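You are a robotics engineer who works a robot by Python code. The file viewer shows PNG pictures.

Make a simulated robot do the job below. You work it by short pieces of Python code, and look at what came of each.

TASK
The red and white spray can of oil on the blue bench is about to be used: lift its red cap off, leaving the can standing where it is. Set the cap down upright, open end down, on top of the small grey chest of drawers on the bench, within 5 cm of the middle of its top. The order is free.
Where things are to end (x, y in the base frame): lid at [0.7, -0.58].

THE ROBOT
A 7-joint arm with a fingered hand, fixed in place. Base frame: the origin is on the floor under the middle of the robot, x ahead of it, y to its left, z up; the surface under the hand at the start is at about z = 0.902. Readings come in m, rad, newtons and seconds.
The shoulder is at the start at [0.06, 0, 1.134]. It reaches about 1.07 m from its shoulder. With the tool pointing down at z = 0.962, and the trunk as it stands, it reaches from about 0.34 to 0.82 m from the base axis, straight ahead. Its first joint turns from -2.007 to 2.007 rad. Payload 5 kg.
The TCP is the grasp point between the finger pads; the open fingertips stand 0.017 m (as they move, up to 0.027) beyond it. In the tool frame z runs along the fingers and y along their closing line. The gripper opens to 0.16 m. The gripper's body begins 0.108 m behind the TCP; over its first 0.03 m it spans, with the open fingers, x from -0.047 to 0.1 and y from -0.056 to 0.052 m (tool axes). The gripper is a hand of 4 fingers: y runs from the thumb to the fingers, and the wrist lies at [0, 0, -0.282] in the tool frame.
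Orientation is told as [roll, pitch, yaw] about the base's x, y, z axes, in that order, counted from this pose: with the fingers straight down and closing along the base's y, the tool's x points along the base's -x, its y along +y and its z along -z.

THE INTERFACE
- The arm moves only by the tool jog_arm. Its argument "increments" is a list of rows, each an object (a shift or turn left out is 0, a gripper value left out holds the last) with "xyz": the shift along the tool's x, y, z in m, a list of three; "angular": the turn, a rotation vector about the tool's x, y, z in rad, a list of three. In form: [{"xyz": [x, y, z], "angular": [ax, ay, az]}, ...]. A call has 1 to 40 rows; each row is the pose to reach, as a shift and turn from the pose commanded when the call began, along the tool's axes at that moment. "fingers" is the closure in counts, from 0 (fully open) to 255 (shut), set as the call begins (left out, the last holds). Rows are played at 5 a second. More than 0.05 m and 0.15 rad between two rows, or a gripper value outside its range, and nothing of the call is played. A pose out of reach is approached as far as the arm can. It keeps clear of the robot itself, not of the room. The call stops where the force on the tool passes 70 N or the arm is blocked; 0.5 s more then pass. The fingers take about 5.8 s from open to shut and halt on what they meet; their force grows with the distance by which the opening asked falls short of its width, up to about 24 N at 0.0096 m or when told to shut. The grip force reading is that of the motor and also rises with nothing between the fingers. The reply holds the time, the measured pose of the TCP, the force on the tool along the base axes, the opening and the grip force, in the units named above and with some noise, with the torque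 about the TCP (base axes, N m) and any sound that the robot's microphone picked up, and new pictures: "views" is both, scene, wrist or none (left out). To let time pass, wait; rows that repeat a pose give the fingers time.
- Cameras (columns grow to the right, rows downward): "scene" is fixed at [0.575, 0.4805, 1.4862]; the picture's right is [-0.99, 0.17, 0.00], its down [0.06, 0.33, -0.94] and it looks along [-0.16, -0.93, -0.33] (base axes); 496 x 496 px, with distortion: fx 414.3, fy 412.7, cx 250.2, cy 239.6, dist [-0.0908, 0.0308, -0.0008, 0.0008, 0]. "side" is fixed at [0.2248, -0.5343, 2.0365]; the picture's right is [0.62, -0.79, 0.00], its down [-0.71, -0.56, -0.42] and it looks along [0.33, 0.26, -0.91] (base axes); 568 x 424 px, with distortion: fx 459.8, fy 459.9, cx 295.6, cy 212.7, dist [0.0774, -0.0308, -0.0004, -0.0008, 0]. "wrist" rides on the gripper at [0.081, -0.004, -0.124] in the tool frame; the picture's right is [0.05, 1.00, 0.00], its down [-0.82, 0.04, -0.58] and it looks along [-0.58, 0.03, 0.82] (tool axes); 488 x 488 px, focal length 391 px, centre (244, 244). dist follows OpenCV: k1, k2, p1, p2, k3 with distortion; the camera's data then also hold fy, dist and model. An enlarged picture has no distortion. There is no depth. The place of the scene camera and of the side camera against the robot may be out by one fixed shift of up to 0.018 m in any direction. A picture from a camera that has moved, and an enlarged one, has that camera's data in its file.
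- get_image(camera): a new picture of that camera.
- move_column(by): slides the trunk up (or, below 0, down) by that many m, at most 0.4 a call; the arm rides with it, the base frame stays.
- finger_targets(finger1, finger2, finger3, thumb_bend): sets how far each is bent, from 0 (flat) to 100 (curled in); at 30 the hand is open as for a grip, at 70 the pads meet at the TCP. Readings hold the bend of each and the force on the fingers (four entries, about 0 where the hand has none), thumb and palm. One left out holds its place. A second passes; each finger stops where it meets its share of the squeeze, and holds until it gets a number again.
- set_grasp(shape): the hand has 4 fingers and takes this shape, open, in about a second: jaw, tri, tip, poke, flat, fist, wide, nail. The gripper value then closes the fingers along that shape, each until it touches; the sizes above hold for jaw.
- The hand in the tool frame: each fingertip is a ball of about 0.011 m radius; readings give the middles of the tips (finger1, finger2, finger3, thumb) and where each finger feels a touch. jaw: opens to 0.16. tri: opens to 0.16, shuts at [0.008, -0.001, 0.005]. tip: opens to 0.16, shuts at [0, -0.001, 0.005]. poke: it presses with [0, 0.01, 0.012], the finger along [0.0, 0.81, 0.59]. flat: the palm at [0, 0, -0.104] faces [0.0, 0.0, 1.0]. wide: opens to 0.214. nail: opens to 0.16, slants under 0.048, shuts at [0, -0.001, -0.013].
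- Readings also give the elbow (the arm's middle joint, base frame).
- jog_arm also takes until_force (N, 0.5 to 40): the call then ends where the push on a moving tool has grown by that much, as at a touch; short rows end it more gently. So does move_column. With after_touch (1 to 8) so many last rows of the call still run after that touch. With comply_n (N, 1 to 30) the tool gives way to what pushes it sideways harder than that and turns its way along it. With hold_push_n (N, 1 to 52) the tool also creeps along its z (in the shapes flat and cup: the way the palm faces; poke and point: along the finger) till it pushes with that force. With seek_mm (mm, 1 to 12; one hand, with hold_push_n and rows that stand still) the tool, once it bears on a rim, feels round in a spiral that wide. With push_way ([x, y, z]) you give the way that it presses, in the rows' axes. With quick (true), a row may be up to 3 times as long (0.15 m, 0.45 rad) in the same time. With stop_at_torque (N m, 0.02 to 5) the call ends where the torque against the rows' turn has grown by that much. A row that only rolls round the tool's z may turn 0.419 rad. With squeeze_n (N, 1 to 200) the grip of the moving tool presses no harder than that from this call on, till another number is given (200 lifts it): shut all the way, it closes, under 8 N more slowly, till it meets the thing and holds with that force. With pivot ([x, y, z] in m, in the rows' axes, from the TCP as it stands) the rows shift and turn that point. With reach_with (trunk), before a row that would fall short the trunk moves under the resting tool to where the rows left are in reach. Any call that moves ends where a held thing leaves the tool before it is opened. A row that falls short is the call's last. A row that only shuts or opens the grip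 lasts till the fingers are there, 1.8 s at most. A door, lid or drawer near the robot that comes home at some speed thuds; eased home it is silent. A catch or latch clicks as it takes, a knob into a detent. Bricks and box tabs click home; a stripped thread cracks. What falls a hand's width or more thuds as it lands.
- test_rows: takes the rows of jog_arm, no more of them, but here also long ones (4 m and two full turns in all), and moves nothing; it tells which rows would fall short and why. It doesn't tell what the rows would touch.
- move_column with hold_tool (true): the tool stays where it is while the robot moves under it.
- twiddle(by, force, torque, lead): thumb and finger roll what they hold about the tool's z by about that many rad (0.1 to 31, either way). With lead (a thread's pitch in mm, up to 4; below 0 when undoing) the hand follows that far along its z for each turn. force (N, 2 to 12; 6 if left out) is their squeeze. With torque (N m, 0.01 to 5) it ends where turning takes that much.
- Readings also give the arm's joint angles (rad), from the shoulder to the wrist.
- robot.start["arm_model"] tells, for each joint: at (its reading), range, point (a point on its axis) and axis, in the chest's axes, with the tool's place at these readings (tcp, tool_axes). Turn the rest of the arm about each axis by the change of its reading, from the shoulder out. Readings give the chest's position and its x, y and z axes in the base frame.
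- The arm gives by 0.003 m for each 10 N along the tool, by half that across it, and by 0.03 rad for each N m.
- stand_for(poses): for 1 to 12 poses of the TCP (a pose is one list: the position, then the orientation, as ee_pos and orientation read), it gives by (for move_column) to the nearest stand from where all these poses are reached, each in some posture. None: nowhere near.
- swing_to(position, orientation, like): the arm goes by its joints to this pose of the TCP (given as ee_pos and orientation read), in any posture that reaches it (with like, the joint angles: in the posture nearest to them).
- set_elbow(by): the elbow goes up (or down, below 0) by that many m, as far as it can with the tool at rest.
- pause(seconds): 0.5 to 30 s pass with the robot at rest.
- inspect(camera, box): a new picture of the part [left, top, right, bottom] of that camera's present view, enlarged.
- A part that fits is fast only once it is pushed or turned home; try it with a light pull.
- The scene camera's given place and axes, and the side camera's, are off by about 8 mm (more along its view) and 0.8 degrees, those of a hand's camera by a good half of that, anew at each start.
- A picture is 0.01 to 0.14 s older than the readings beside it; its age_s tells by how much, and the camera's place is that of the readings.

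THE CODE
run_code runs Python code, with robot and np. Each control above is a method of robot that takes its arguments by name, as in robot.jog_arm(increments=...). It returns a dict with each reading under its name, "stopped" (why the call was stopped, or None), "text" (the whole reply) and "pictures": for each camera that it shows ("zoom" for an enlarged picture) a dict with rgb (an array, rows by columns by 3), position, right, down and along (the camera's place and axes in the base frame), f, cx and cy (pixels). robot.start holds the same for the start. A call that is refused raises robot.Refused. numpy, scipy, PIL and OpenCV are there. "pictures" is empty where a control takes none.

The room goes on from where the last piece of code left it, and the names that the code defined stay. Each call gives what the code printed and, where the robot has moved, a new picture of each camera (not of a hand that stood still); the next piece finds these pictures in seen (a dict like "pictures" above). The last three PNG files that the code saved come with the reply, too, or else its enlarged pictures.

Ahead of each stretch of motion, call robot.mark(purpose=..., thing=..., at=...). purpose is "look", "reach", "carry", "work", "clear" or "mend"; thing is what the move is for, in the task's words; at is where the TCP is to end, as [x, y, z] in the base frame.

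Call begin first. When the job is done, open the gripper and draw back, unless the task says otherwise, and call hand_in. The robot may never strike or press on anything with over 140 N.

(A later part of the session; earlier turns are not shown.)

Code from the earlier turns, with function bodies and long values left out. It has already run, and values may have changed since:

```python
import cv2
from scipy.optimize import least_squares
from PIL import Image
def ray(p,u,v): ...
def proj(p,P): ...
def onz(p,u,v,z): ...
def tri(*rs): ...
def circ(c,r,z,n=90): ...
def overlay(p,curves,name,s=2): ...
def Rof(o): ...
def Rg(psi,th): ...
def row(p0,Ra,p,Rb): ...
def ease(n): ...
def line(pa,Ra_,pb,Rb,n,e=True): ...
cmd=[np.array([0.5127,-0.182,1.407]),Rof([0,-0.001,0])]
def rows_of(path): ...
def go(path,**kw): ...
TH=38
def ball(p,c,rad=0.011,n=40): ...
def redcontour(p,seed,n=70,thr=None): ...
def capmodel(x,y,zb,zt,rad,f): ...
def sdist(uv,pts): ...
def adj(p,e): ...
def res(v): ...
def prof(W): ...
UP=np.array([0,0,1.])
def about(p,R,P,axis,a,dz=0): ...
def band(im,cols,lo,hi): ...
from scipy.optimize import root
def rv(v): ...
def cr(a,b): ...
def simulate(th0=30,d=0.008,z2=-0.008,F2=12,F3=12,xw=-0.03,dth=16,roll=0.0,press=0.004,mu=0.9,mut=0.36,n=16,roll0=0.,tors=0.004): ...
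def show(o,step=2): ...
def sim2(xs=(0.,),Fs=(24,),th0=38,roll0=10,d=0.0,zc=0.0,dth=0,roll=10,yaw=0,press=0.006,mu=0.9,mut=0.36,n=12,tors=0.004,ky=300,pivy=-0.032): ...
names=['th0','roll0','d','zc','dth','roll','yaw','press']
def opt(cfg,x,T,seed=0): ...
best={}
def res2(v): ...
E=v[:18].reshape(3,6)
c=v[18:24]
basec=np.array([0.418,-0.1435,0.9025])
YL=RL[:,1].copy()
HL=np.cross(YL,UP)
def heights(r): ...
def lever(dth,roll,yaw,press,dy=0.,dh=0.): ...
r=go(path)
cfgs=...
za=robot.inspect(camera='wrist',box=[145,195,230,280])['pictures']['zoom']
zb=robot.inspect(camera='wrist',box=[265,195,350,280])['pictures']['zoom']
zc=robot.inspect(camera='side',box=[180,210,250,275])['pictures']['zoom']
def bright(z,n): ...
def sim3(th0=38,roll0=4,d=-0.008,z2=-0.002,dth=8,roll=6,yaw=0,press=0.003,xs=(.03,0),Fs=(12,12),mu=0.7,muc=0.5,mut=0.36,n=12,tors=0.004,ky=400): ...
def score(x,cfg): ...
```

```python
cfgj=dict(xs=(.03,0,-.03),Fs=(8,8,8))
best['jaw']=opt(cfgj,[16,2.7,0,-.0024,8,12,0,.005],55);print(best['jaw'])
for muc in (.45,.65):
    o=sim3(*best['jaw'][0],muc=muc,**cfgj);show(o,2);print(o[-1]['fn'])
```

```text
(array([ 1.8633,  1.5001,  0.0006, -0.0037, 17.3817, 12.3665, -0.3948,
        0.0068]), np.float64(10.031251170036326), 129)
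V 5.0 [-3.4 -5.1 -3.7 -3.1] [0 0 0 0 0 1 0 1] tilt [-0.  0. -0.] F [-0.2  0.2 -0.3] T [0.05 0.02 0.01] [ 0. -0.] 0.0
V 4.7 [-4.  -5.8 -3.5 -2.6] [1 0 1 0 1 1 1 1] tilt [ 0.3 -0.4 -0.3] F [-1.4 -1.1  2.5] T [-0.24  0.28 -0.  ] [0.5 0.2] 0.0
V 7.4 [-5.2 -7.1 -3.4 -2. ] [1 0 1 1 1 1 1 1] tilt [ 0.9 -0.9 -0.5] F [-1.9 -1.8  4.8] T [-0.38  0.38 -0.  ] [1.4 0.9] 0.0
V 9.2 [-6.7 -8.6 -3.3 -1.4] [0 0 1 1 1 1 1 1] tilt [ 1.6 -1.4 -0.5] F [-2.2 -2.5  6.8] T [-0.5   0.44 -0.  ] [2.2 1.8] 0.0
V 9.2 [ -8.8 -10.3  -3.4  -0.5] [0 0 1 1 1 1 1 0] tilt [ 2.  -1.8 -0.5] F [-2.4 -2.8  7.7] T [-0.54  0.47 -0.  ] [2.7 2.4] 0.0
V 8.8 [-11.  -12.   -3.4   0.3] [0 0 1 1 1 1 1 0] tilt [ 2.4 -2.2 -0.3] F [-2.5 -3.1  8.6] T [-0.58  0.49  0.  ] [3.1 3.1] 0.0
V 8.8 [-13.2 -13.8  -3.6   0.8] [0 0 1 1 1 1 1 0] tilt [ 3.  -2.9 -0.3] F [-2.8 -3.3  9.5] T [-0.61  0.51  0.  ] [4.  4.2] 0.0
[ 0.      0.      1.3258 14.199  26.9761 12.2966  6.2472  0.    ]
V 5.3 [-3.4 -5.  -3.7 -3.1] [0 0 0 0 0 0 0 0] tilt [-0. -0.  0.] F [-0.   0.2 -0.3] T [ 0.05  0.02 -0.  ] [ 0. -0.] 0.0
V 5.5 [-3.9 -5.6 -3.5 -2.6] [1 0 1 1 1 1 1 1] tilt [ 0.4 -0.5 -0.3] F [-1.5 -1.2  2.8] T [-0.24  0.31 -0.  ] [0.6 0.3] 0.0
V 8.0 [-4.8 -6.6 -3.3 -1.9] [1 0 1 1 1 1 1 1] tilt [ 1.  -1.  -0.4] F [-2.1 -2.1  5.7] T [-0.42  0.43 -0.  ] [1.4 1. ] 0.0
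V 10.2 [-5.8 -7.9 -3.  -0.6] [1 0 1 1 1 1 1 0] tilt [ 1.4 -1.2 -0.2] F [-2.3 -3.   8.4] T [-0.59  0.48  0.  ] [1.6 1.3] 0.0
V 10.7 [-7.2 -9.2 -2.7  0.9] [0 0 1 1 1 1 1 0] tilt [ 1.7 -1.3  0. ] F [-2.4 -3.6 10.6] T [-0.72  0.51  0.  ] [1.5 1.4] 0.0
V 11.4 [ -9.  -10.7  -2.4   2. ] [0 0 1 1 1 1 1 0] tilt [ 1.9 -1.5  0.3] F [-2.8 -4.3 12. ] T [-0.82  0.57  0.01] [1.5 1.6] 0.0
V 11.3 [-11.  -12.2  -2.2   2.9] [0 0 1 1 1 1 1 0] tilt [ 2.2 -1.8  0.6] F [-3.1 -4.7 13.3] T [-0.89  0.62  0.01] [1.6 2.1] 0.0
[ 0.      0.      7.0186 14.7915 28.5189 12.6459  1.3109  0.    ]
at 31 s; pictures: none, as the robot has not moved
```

```python
for nm,x,cfg in (('tri30',[29,3,-.008,-.002,9,12,-2,.004],{}),('tri18',[18,3,-.006,-.002,9,12,-2,.004],{}),('jaw10',[10,3,0,-.002,12,12,0,.006],cfgj),('jaw18',[18,3,0,-.002,12,12,0,.006],cfgj),('jaw5',[5,2.5,0,-.0028,15,12,0,.006],cfgj),('tip',[30,3,0,-.002,0,14,0,.007],dict(xs=(0,),Fs=(24,)))):
    for muc in (.45,.7):
        vs=[]
        for dz in (-.002,-.001,0,.001,.002):
            y=np.array(x,float);y[3]+=dz;vs.append(max(k['V'] for k in sim3(*y,muc=muc,n=6,**cfg)))
        print(nm,muc,np.round(vs,1))
# rim height against the finger tips, from this pose
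pe=np.array(r['ee_pos']);Re=Rof(r['orientation']);tp=pe+np.array(r['fingertips'])@Re.T
ZD=robot.inspect(camera='wrist',box=[100,130,400,430])['pictures']['zoom']
q=adj(ZD,E[2]);C=redcontour(ZD,(235,280),100)
def capres(x):
    M=capmodel(0,0,0,c[3]-c[2],c[4],c[5])@rv(np.r_[x[3:5],0]).T+x[:3]
    return sdist(proj(q,M),C)
so=least_squares(capres,[.418,-.1435,1.031,0,0],x_scale=[.001]*3+[.01]*2,loss='soft_l1');print(so.x,np.abs(so.fun).mean())
overlay(q,[circ(so.x,c[4],so.x[2]),ball(q,tp[1],.01),ball(q,tp[2],.01),ball(q,tp[3],.012)],'a.png')
```

```text
tri30 0.45 [7.8 8.1 7.5 7.5 7.3]
tri30 0.7 [10.   9.5  8.8  8.7  8.6]
tri18 0.45 [8.3 8.4 7.9 7.7 7.6]
tri18 0.7 [10.6  9.2  8.9  8.8  8.6]
jaw10 0.45 [8.2 8.1 7.8 7.7 7.6]
jaw10 0.7 [11.4 11.4 11.5 11.4 11.3]
jaw18 0.45 [7.6 7.7 7.4 7.2 7. ]
jaw18 0.7 [11.  11.  11.  10.9 10.8]
jaw5 0.45 [9.1 8.4 8.2 7.9 7.8]
jaw5 0.7 [11.4 11.7 11.7 11.6 11.4]
tip 0.45 [3.  4.3 3.1 3.3 2.9]
tip 0.7 [4.7 5.9 5.6 6.4 6. ]
[ 0.416  -0.1479  1.0297  0.004  -0.0144] 1.613270070016049
at 31 s; pictures: a.png
```

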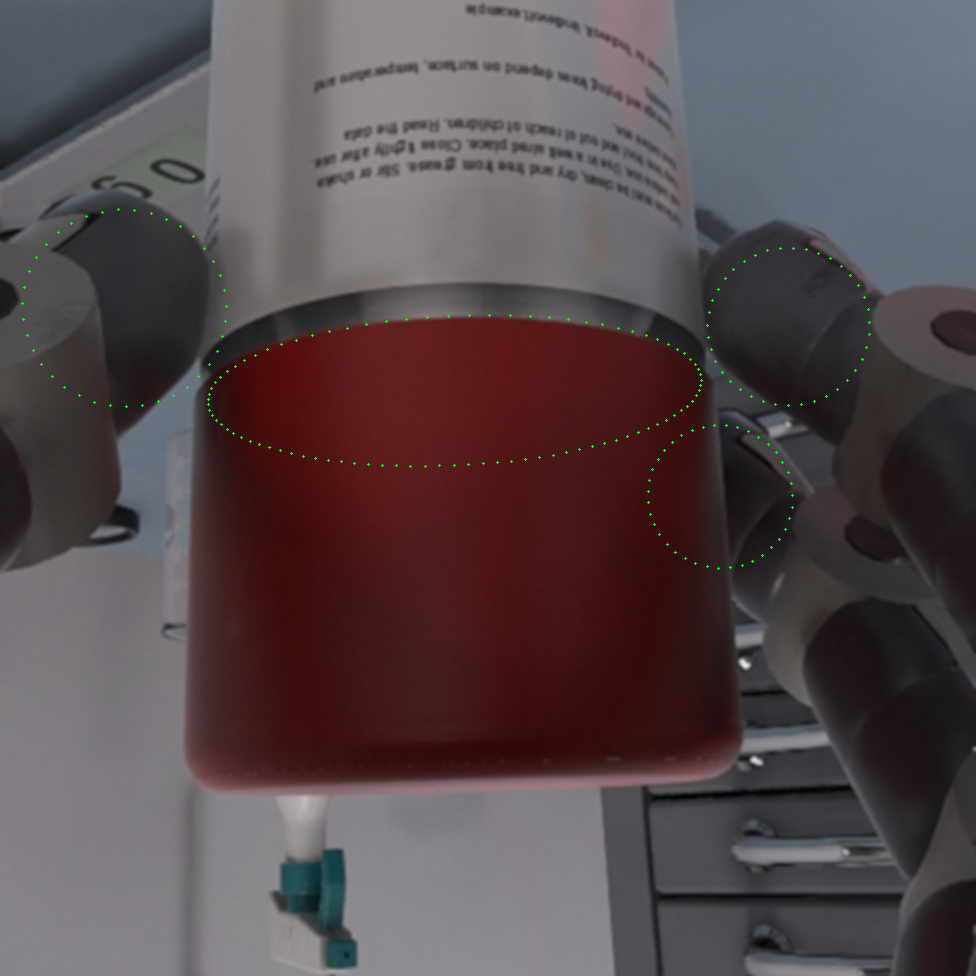

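```python
robot.mark(purpose='reach',thing='spray can of oil',at=[0.418,-0.141,1.033])
r=robot.set_grasp(shape='jaw');print(r['text'])
ZS3=robot.inspect(camera='side',box=[160,185,260,285])['pictures']['zoom']
ZA=robot.inspect(camera='scene',box=[220,315,335,430])['pictures']['zoom']
for p,i,nm in ((ZS3,1,'b'),(ZA,0,'c')):
    q=adj(p,E[i]);overlay(q,[circ(basec,c[4],c[2]),circ(basec,c[4],.9025),circ(basec,c[4],c[3]-c[5])],nm+'.png')
def capxy(p,i,seed):
    q=adj(p,E[i]);C=redcontour(p,seed,100)
    so=least_squares(lambda x:sdist(proj(q,capmodel(x[0],x[1],*c[2:])),C),[.418,-.1435],x_scale=.001,loss='soft_l1');return so.x,np.abs(so.fun).mean()
print(capxy(ZS3,1,(290,265)))
```

```text
time_s: 32.3
ee_pos: [0.4179, -0.1326, 1.025]
orientation: [0.112, -0.624, -1.562]
ft_force: [0.0, 0.1, 0.5]
ft_torque: [0.0, -0.01, -0.01]
opening: 0.1594
finger_force: 0.0
shape: jaw
bend: [30.0, 32.0, 31.0, 32.0]
finger forces: [0.0, 0.1, 0.0, 0.1, 0.1, 0.0]
fingertips: [[0.0298, 0.0912, 0.0058], [0.0002, 0.0868, 0.008], [-0.0296, 0.0874, 0.007], [0.0005, -0.0887, 0.0068]]
joint angles: [1.346, 0.735, 1.719, 2.424, -1.897, 1.847, 0.452]
elbow: [0.1538, -0.2409, 1.4213]
trunk travel left (down, up): [-0.743, 0.247]
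chest position: [0.0011, 0.0002, 1.1332]
chest axes: [[1.0, 0.0, 0.0], [0.0, 1.0, 0.0], [0.0, 0.0, 1.0]]
(array([ 0.4199, -0.1448]), np.float64(0.5174404216842733))
at 32 s; pictures: scene, wrist, side, b.png, c.png
```

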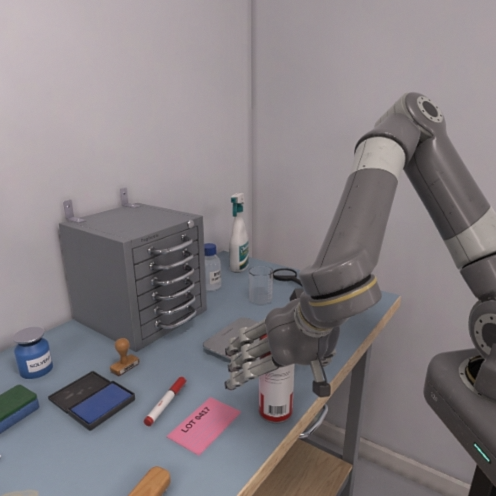

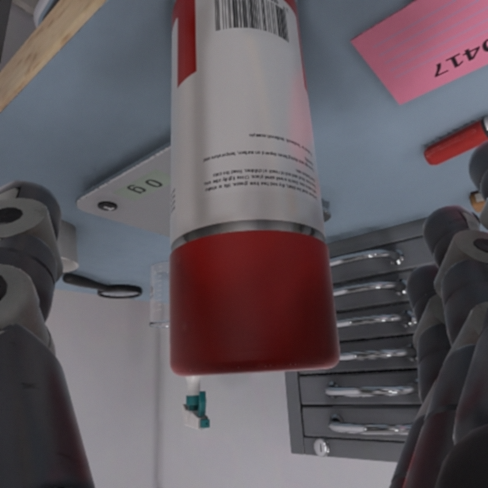

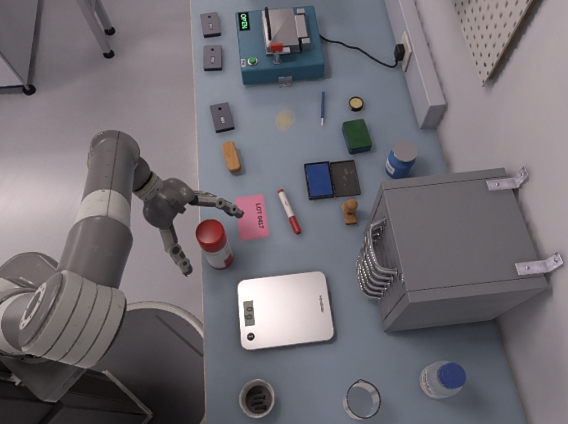

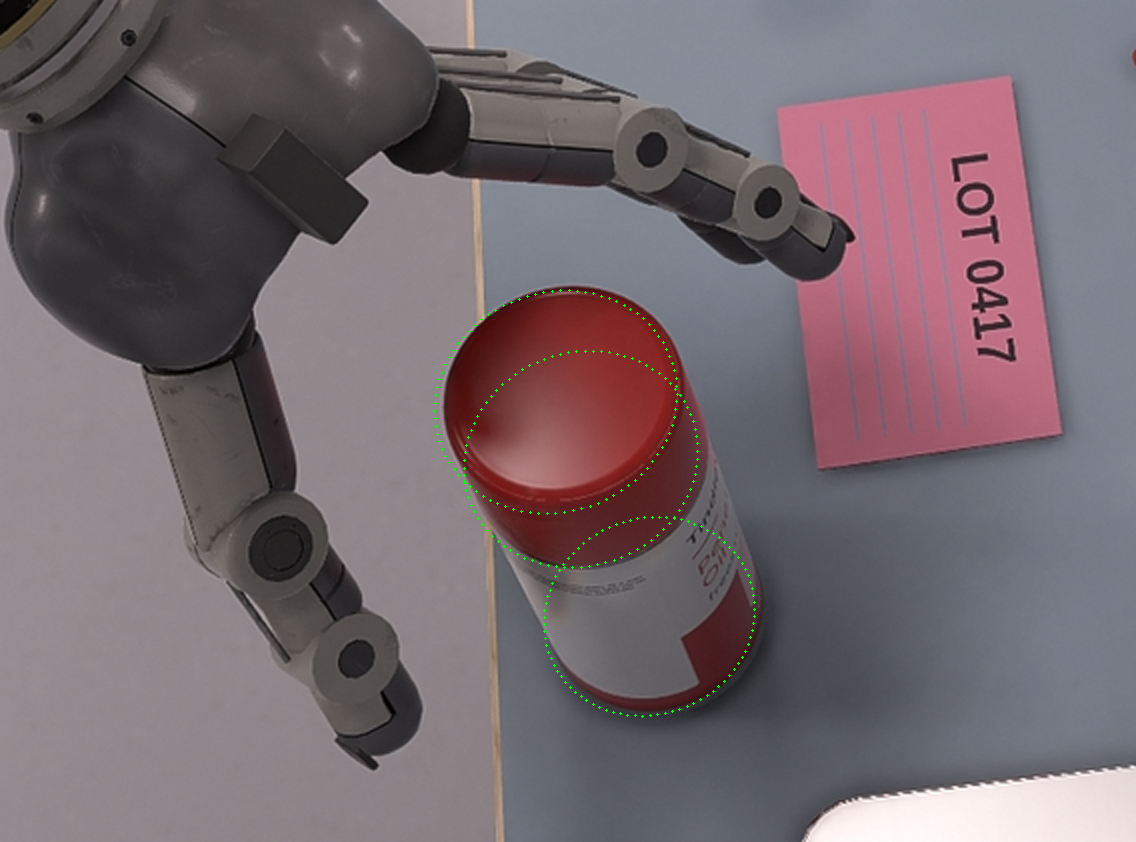

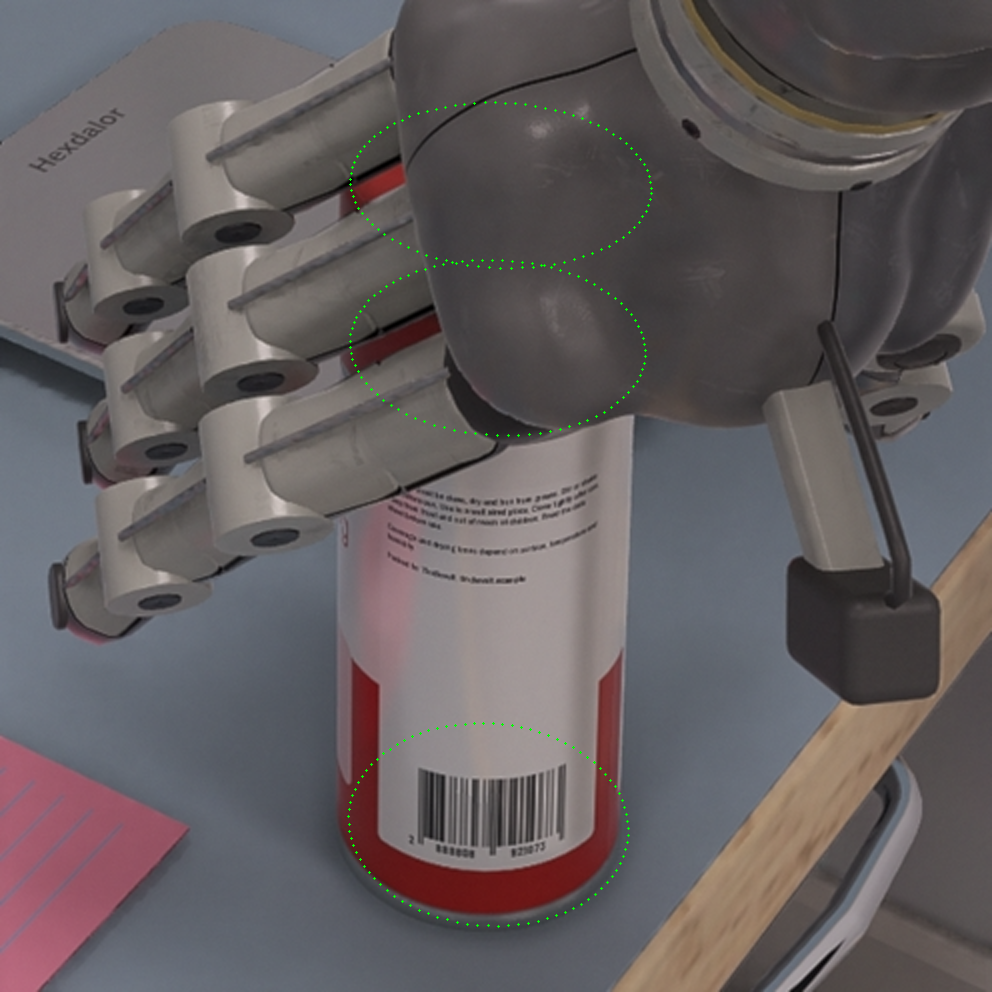

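```python
basec=np.array([0.420,-0.1448,0.9025])
RL=rv(np.radians(4)*HL)@Rg(-85,15)
pv=np.array([basec[0]-0.0003,basec[1],c[2]-0.0036]);pa=pv-0.0065*RL[:,2]
print(robot.test_rows(increments=rows_of([(pa,RL)]+[lever(16*s,16*s,0,.008*s) for s in (.3,.6,1)]))['text'])
robot.mark(purpose='reach',thing='spray can of oil',at=pa.tolist())
r=go(line(cmd[0],cmd[1],pa,RL,12)+[(pa,RL)]*10,fingers=255,squeeze_n=200)
def heights(r):
    pe=np.array(r['ee_pos']);Re=Rof(r['orientation']);tp=pe+np.array(r['fingertips'])@Re.T
    d=tp-[basec[0],basec[1],c[2]]
    print('tips h,y,up (mm)',(np.c_[d@HL,d@YL,d[:,2]]*1e3).round(1).tolist())
    print('F h,y,up',(np.array([HL,YL,UP])@r['ft_force']).round(1),'T',(np.array([HL,YL,UP])@r['ft_torque']).round(2))
heights(r)
b=robot.inspect(camera='wrist',box=[100,100,400,400])
```

```text
would fall short: row 4 (row 4: joint 4 at its end (1 is at the shoulder); short by 0.002 m and 0.07 rad; the last pose is in reach with the trunk moved by -0.05 m; with reach_with the robot looks for a place from which the rows are in reach)
fingertips at the last pose, as now bent (base frame): [[0.506, -0.106, 1.035], [0.502, -0.133, 1.047], [0.501, -0.159, 1.063], [0.338, -0.157, 0.99]]
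time_s: 37.2
ee_pos: [0.4196, -0.1416, 1.0326]
orientation: [0.07, -0.258, -1.5]
ft_force: [0.4, -0.5, 0.1]
mean force: [0.35, 0.11, 0.16]
ft_torque: [0.03, -0.01, 0.02]
opening: 0.0546
finger_force: 23.6
shape: jaw
bend: [61.0, 54.0, 59.0, 55.0]
finger forces: [1.3, 0.7, 1.2, 0.0, 2.8, 0.0]
fingertips: [[0.0303, 0.0292, 0.0065], [-0.0004, 0.0427, 0.0059], [-0.0293, 0.0317, 0.0076], [0.0004, -0.0446, 0.0043]]
touch: [[0.0242, 0.0222, 0.0085], [-0.0012, 0.0333, 0.0044], [-0.0247, 0.0236, 0.0054], [-0.0004, -0.0332, 0.005]]
joint angles: [1.604, 0.969, 1.878, 2.323, -1.733, 1.778, 0.15]
elbow: [0.0882, -0.3115, 1.363]
joints allow a turn about the tool's z of: [3.316, -3.142]
trunk travel left (down, up): [-0.743, 0.247]
chest position: [0.0011, 0.0002, 1.1332]
chest axes: [[1.0, 0.0, -0.0001], [0.0, 1.0, 0.0], [0.0001, 0.0, 1.0]]
stopped None cmd [ 0.4191 -0.1432  1.0335]
tips h,y,up (mm) [[-30.9, 29.9, -10.3], [-1.4, 42.9, -0.9], [27.0, 31.5, 4.1], [-2.4, -44.3, -5.5]]
F h,y,up [0.5 0.4 0.1] T [0.01 0.03 0.02]
at 37 s; pictures: scene, wrist, side, 105_zoom.png
```

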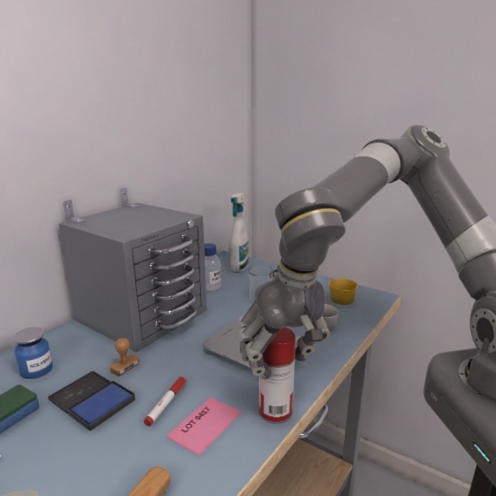

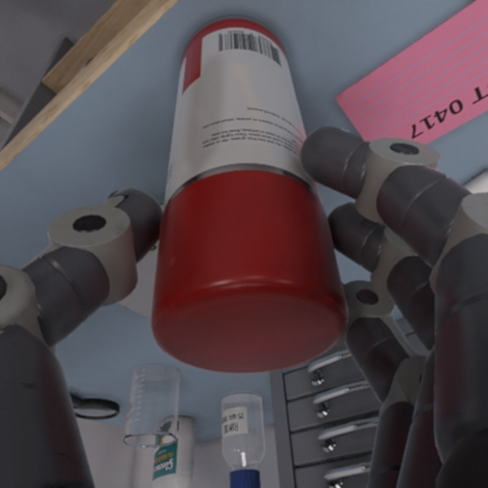

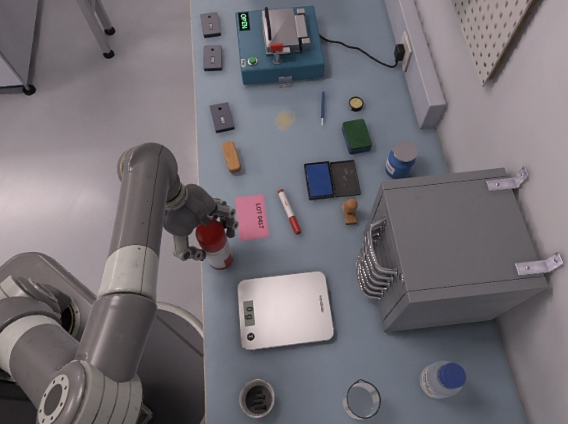

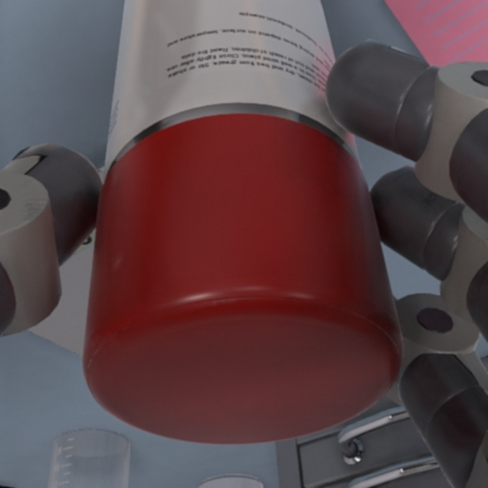

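```python
r=go([(pa,RL)]*3);heights(r)
for a_ in ((10,10,0,.005),(12,12,0,.006),(12,14,-3,.007),(14,16,-6,.008)):
    print(a_,robot.test_rows(increments=rows_of([lever(*(np.array(a_)*s)) for s in (.3,.6,1)]))['text'].split('\n')[0])
```

```text
time_s: 37.9
ee_pos: [0.4192, -0.1417, 1.0322]
orientation: [0.07, -0.259, -1.499]
ft_force: [-1.1, 0.9, -0.1]
mean force: [-0.31, 0.37, 0.3]
ft_torque: [0.07, 0.01, 0.01]
opening: 0.0518
finger_force: 23.6
shape: jaw
bend: [61.0, 54.0, 60.0, 56.0]
finger forces: [7.3, 7.0, 8.4, 0.0, 22.2, 0.0]
fingertips: [[0.0296, 0.0278, 0.0052], [0.0002, 0.0418, 0.0062], [-0.0297, 0.0308, 0.0061], [-0.0005, -0.0412, 0.0032]]
touch: [[0.0245, 0.024, 0.0072], [-0.001, 0.0344, 0.0041], [-0.0249, 0.0251, 0.0032], [0.0004, -0.0319, 0.0033]]
joint angles: [1.606, 0.97, 1.876, 2.325, -1.733, 1.778, 0.148]
elbow: [0.0889, -0.3143, 1.3626]
joints allow a turn about the tool's z of: [3.316, -3.142]
trunk travel left (down, up): [-0.743, 0.247]
chest position: [0.001, 0.0001, 1.1332]
chest axes: [[1.0, 0.0, 0.0], [0.0, 1.0, 0.0001], [0.0, -0.0001, 1.0]]
stopped None cmd [ 0.4191 -0.1432  1.0335]
tips h,y,up (mm) [[-30.5, 28.0, -9.3], [-1.9, 41.6, -1.8], [27.0, 30.2, 5.2], [-1.8, -41.4, -4.4]]
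F h,y,up [-1.  -1.  -0.1] T [-0.    0.07  0.01]
(10, 10, 0, 0.005) every row is in reach
(12, 12, 0, 0.006) every row is in reach
(12, 14, -3, 0.007) every row is in reach
(14, 16, -6, 0.008) every row is in reach
at 38 s; pictures: scene, wrist, side
```

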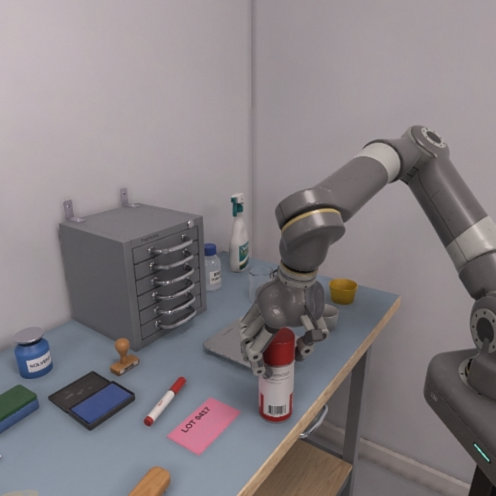

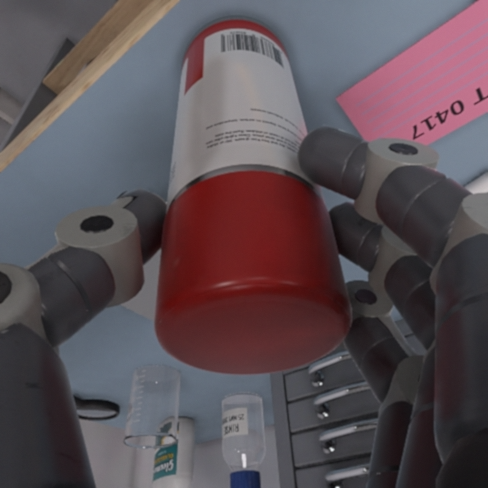

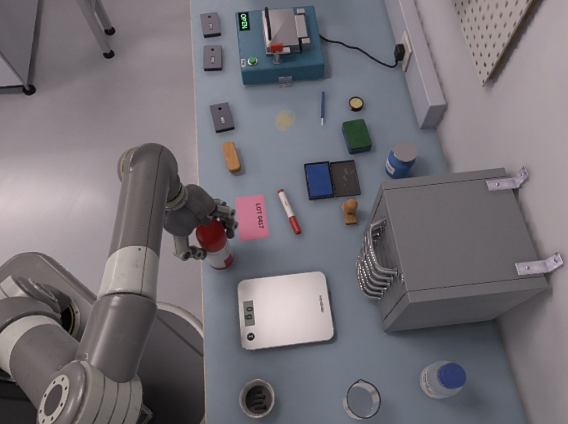

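```python
L0=np.zeros(6);L1=np.array([6,6.5,-1,.004,0,0])
path=[lever(*(L0+(L1-L0)*k)) for k in ease(5)]
robot.mark(purpose='work',thing='red cap of the spray can',at=path[-1][0].tolist())
r=go(path);heights(r)
b=robot.inspect(camera='wrist',box=[120,110,390,380])
a=robot.inspect(camera='scene',box=[220,315,335,430])
```

```text
time_s: 39.4
ee_pos: [0.4185, -0.1415, 1.0332]
orientation: [0.181, -0.359, -1.548]
ft_force: [-2.5, -0.5, 10.2]
ft_torque: [0.22, 0.59, 0.02]
opening: 0.0518
finger_force: 23.3
shape: jaw
bend: [61.0, 54.0, 60.0, 55.0]
finger forces: [12.5, 8.2, 12.5, 0.0, 27.6, 0.0]
fingertips: [[0.0296, 0.0278, 0.0052], [-0.0003, 0.0415, 0.0066], [-0.0297, 0.0308, 0.0061], [0.0, -0.0398, 0.0037]]
touch: [[0.0236, 0.0237, 0.0075], [0.0001, 0.035, 0.006], [-0.026, 0.0252, 0.0033], [-0.0003, -0.0305, 0.0045]]
joint angles: [1.625, 0.944, 1.918, 2.424, -1.824, 1.742, 0.305]
elbow: [0.0798, -0.3077, 1.3719]
joints allow a turn about the tool's z of: [3.316, -3.316]
trunk travel left (down, up): [-0.743, 0.247]
chest position: [-0.0004, 0.0003, 1.1339]
chest axes: [[1.0, 0.0, 0.0007], [0.0, 1.0, -0.0001], [-0.0007, 0.0001, 1.0]]
heard: pop
stopped None cmd [ 0.4184 -0.1426  1.0292]
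tips h,y,up (mm) [[-29.2, 28.8, -8.1], [-0.8, 40.7, 3.4], [26.5, 28.3, 12.4], [-2.1, -39.9, -7.7]]
F h,y,up [ 0.3 -2.5 10.2] T [-0.57  0.27  0.02]
at 39 s; pictures: scene, wrist, side, 114_zoom.png, 115_zoom.png
```

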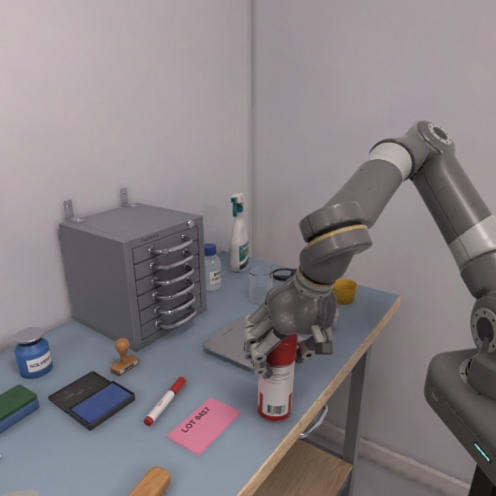

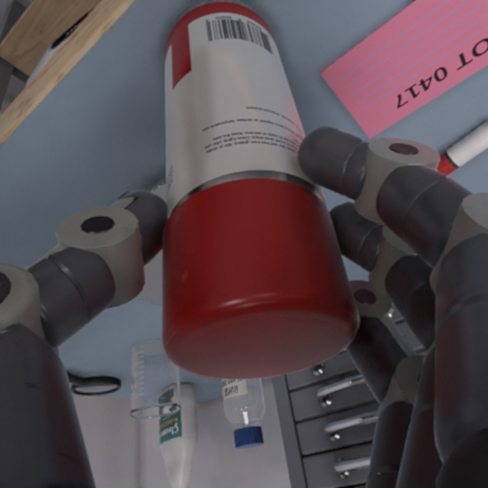

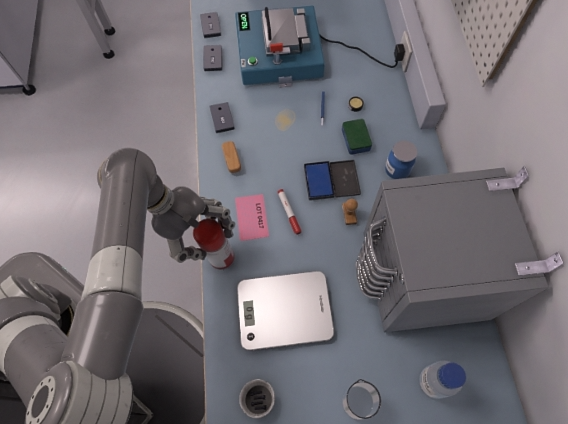

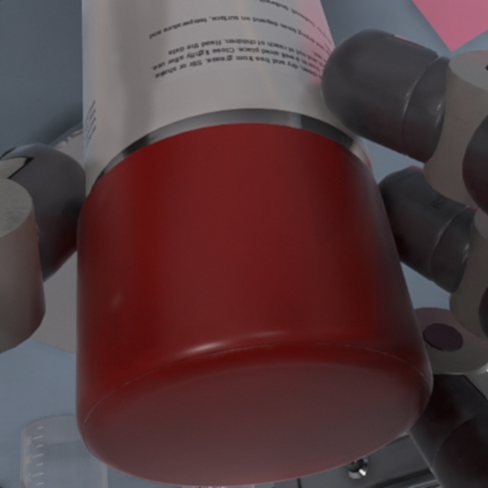

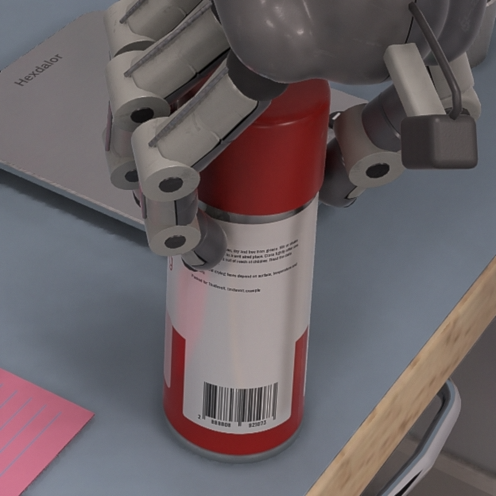

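```python
L2=np.array([5.5,4.5,-1,0.0,0,0])
path=[lever(*(L1+(L2-L1)*k)) for k in (.6,1,1)]
robot.mark(purpose='reach',thing='red cap of the spray can',at=[0.42,-0.142,1.064])
r=go(path,fingers=120)
r=robot.set_grasp(shape='tip');print(r['text'])
ZS3=robot.inspect(camera='side',box=[160,185,260,285])['pictures']['zoom']
ZA=robot.inspect(camera='scene',box=[220,315,335,430])['pictures']['zoom']
ZD=robot.inspect(camera='wrist',box=[120,110,400,390])['pictures']['zoom']
for p,i,nm in ((ZD,2,'a'),(ZS3,1,'b'),(ZA,0,'c')):
    q=adj(p,E[i]);overlay(q,[circ(basec,c[4],c[2]),circ(basec,c[4],.9025),circ(basec,c[4],c[3]-c[5])],nm+'.png')
print(capxy(ZS3,1,(290,265)),capxy(ZD,2,(244,280)))
```

```text
time_s: 40.5
ee_pos: [0.419, -0.1429, 1.0334]
orientation: [0.159, -0.352, -1.547]
ft_force: [-0.1, 0.4, -0.4]
ft_torque: [0.02, -0.03, 0.03]
opening: 0.0853
finger_force: 0.1
shape: jaw
bend: [50.0, 48.0, 48.0, 49.0]
finger forces: [0.1, 0.0, 0.0, 0.0, 0.0, 0.1]
fingertips: [[0.0304, 0.051, 0.0056], [-0.0005, 0.0546, 0.0068], [-0.0298, 0.0546, 0.0058], [-0.0003, -0.0551, 0.0042]]
joint angles: [1.62, 0.939, 1.909, 2.407, -1.81, 1.747, 0.286]
elbow: [0.0843, -0.3057, 1.3735]
joints allow a turn about the tool's z of: [3.316, -3.316]
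trunk travel left (down, up): [-0.743, 0.247]
chest position: [0.0003, -0.0004, 1.1333]
chest axes: [[1.0, 0.0, -0.0001], [0.0, 1.0, 0.0], [0.0001, 0.0, 1.0]]
stopped None cmd [ 0.4186 -0.1426  1.0332]
time_s: 41.4
ee_pos: [0.4188, -0.143, 1.0334]
orientation: [0.165, -0.352, -1.548]
ft_force: [-1.0, 0.2, 0.3]
ft_torque: [0.05, 0.0, -0.02]
opening: 0.1582
finger_force: 0.1
shape: tip
bend: [8.0, 31.0, 8.0, 31.0]
finger forces: [0.1, 0.0, 0.1, 0.0, 0.0, 0.1]
fingertips: [[0.0296, 0.1158, -0.0062], [0.0003, 0.0895, 0.006], [-0.0307, 0.1175, -0.0091], [-0.0004, -0.0903, 0.0053]]
joint angles: [1.62, 0.939, 1.909, 2.407, -1.81, 1.747, 0.288]
elbow: [0.0813, -0.3032, 1.3737]
trunk travel left (down, up): [-0.743, 0.247]
chest position: [0.0001, -0.0005, 1.1333]
chest axes: [[1.0, 0.0, 0.0], [0.0, 1.0, 0.0001], [0.0, -0.0001, 1.0]]
(array([ 0.4223, -0.1461]), np.float64(0.7135129601779052)) (array([ 0.4219, -0.148 ]), np.float64(8.49977949661693))
at 41 s; pictures: scene, wrist, side, a.png, b.png, c.png
```

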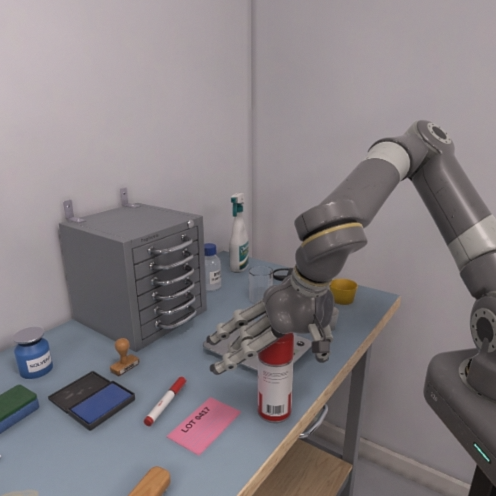

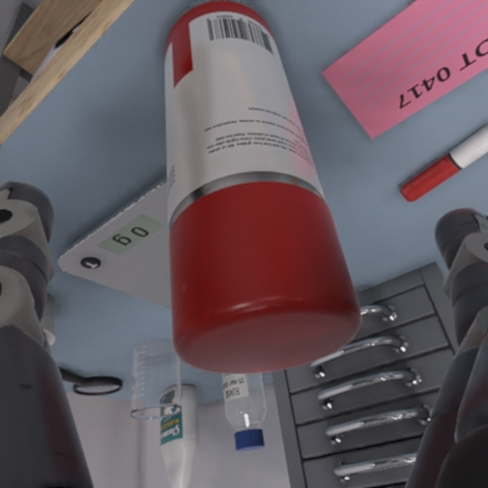

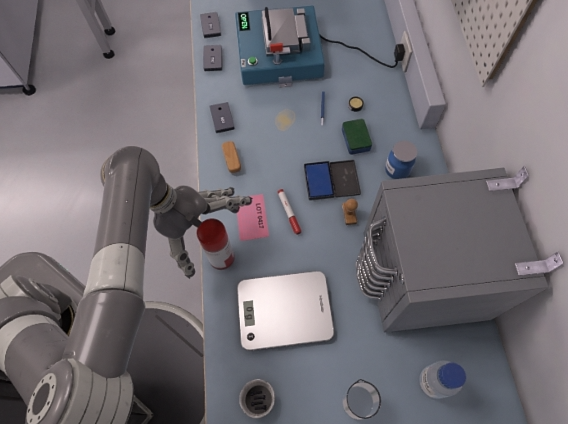

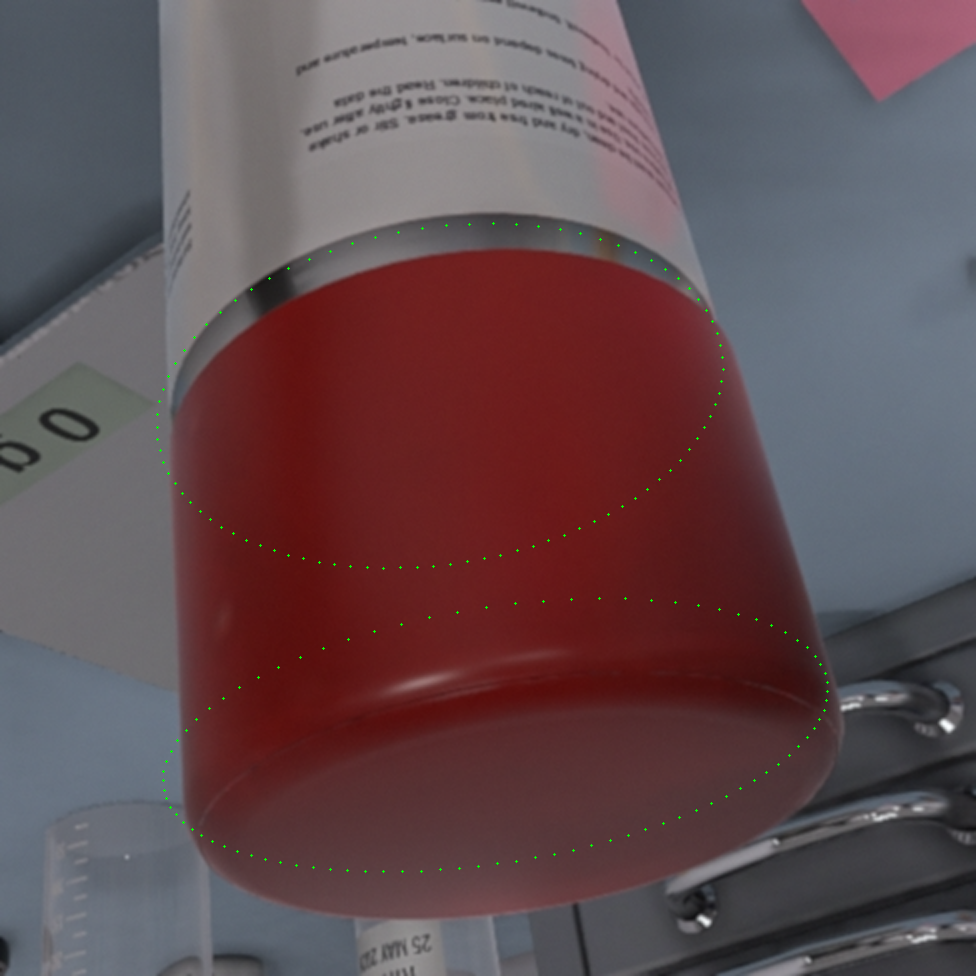

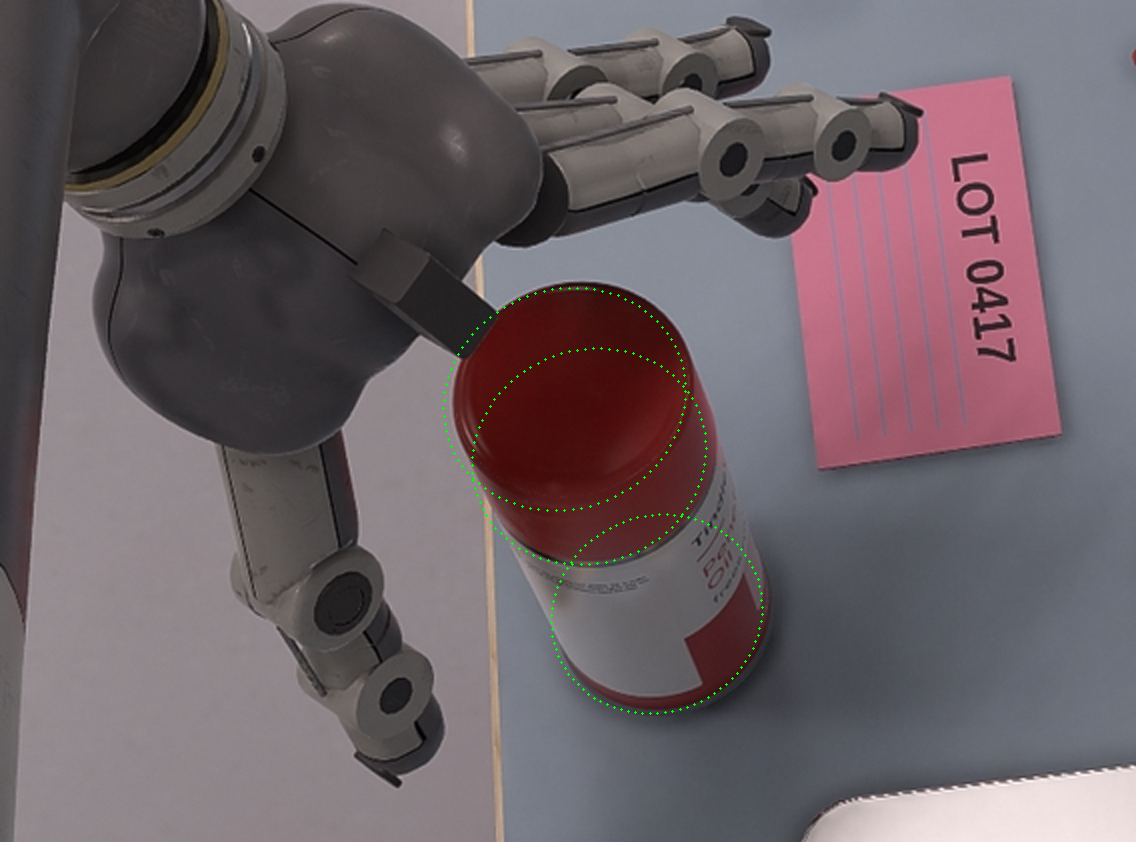

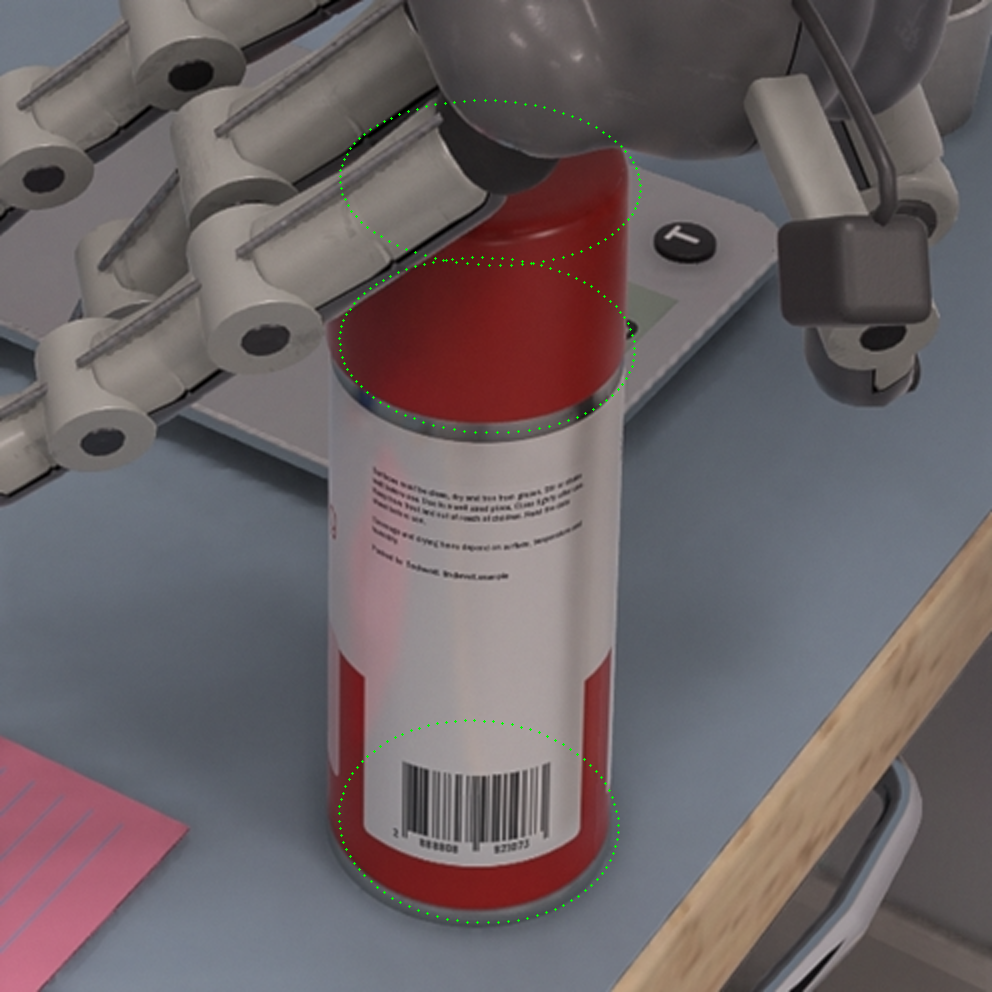

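```python
basec=np.array([0.4222,-0.1464,0.9025])
RG=Rg(-76,TH)
pinch=np.array([basec[0],basec[1],1.0618])
g=pinch-0.0045*RG[:,2]+0.0007*RG[:,1]
robot.mark(purpose='reach',thing='red cap of the spray can',at=g.tolist())
r=go(line(cmd[0],cmd[1],g,RG,14)+[(g,RG)]*7,fingers=255,squeeze_n=10);heights(r)
b=robot.inspect(camera='wrist',box=[100,50,390,340])
```

```text
time_s: 46.1
ee_pos: [0.4224, -0.1439, 1.066]
orientation: [0.005, -0.662, -1.334]
ft_force: [0.6, 0.2, -0.1]
mean force: [0.26, 0.13, 0.21]
ft_torque: [0.02, -0.01, -0.02]
opening: 0.0615
finger_force: 9.6
shape: tip
bend: [8.0, 56.0, 5.0, 54.0]
finger forces: [0.1, 7.9, 0.0, 0.0, 7.2, 0.0]
fingertips: [[0.0296, 0.1158, -0.0062], [0.0004, 0.0395, 0.0059], [-0.03, 0.12, -0.0111], [-0.0004, -0.0452, 0.0038]]
touch: [-, [-0.0003, 0.0312, 0.006], -, [-0.0003, -0.0351, 0.0043]]
joint angles: [1.473, 0.679, 1.847, 2.398, -1.857, 1.838, 0.173]
elbow: [0.1204, -0.232, 1.4414]
joints allow a turn about the tool's z of: [3.316, -3.142]
trunk travel left (down, up): [-0.743, 0.247]
chest position: [0.0002, -0.0004, 1.1334]
chest axes: [[1.0, 0.0, -0.0001], [0.0, 1.0, 0.0], [0.0001, 0.0, 1.0]]
stopped None cmd [ 0.4222 -0.1435  1.0653]
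tips h,y,up (mm) [[-46.9, 110.8, 22.3], [-5.2, 40.0, 30.4], [-4.1, 121.5, 62.8], [7.0, -43.8, 32.2]]
F h,y,up [-0.1  0.6 -0.1] T [ 0.01  0.02 -0.02]
at 46 s; pictures: scene, wrist, side, 124_zoom.png
```

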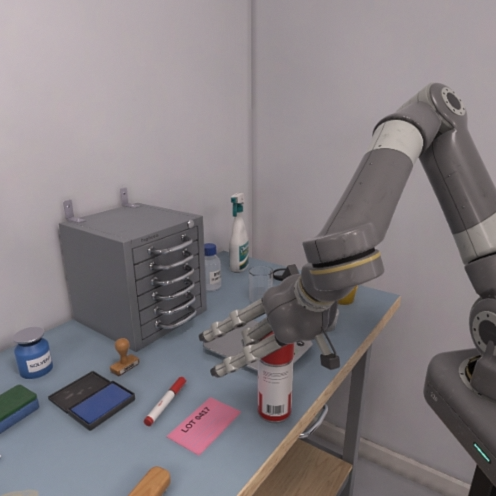

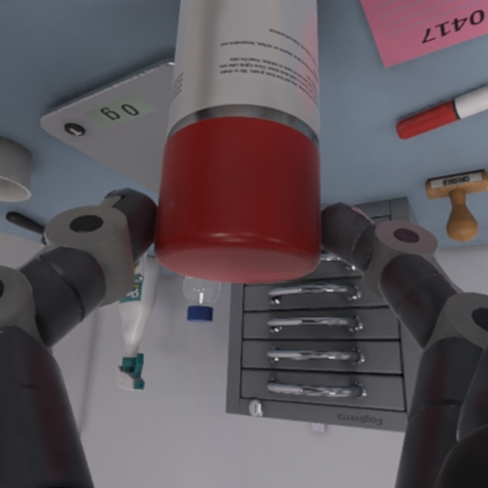

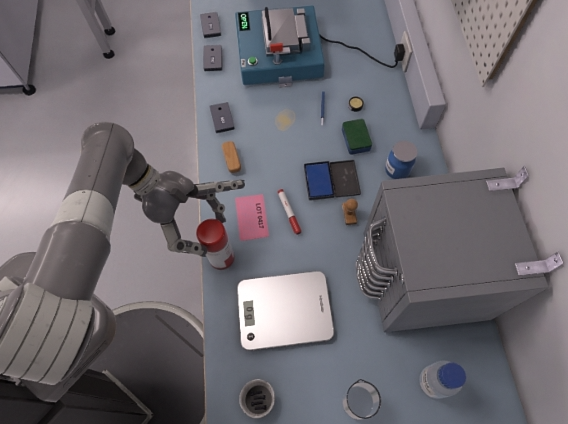

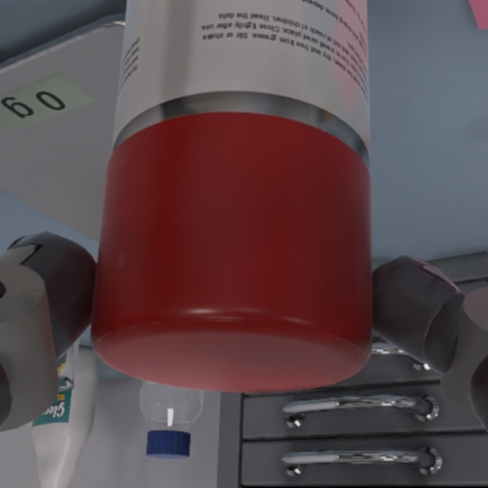

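```python
W8=seen['wrist']
robot.mark(purpose='work',thing='red cap of the spray can',at=(g+UP*0.014).tolist())
r=go(line(g,RG,g+UP*0.014,RG,5))
a=robot.inspect(camera='scene',box=[220,315,335,430])
```

```text
time_s: 47.5
ee_pos: [0.4232, -0.1436, 1.0801]
orientation: [0.005, -0.661, -1.334]
ft_force: [-0.2, 0.1, 0.3]
ft_torque: [0.0, -0.01, -0.01]
opening: 0.0609
finger_force: 10.0
shape: tip
bend: [18.0, 56.0, 26.0, 54.0]
finger forces: [0.1, 9.4, 0.0, 0.0, 9.4, 0.1]
fingertips: [[0.0301, 0.1036, 0.002], [0.0004, 0.0395, 0.0059], [-0.0298, 0.0943, 0.0054], [-0.0004, -0.0452, 0.0038]]
touch: [-, [0.0008, 0.031, 0.0056], -, [0.0001, -0.0346, 0.004]]
joint angles: [1.51, 0.668, 1.894, 2.379, -1.84, 1.854, 0.129]
elbow: [0.1122, -0.2286, 1.4436]
joints allow a turn about the tool's z of: [3.316, -3.142]
trunk travel left (down, up): [-0.743, 0.247]
chest position: [0.0001, -0.0003, 1.1334]
chest axes: [[1.0, 0.0, 0.0], [0.0, 1.0, -0.0001], [0.0, 0.0001, 1.0]]
stopped None cmd [ 0.4222 -0.1435  1.0793]
at 48 s; pictures: scene, wrist, side, 127_zoom.png
```

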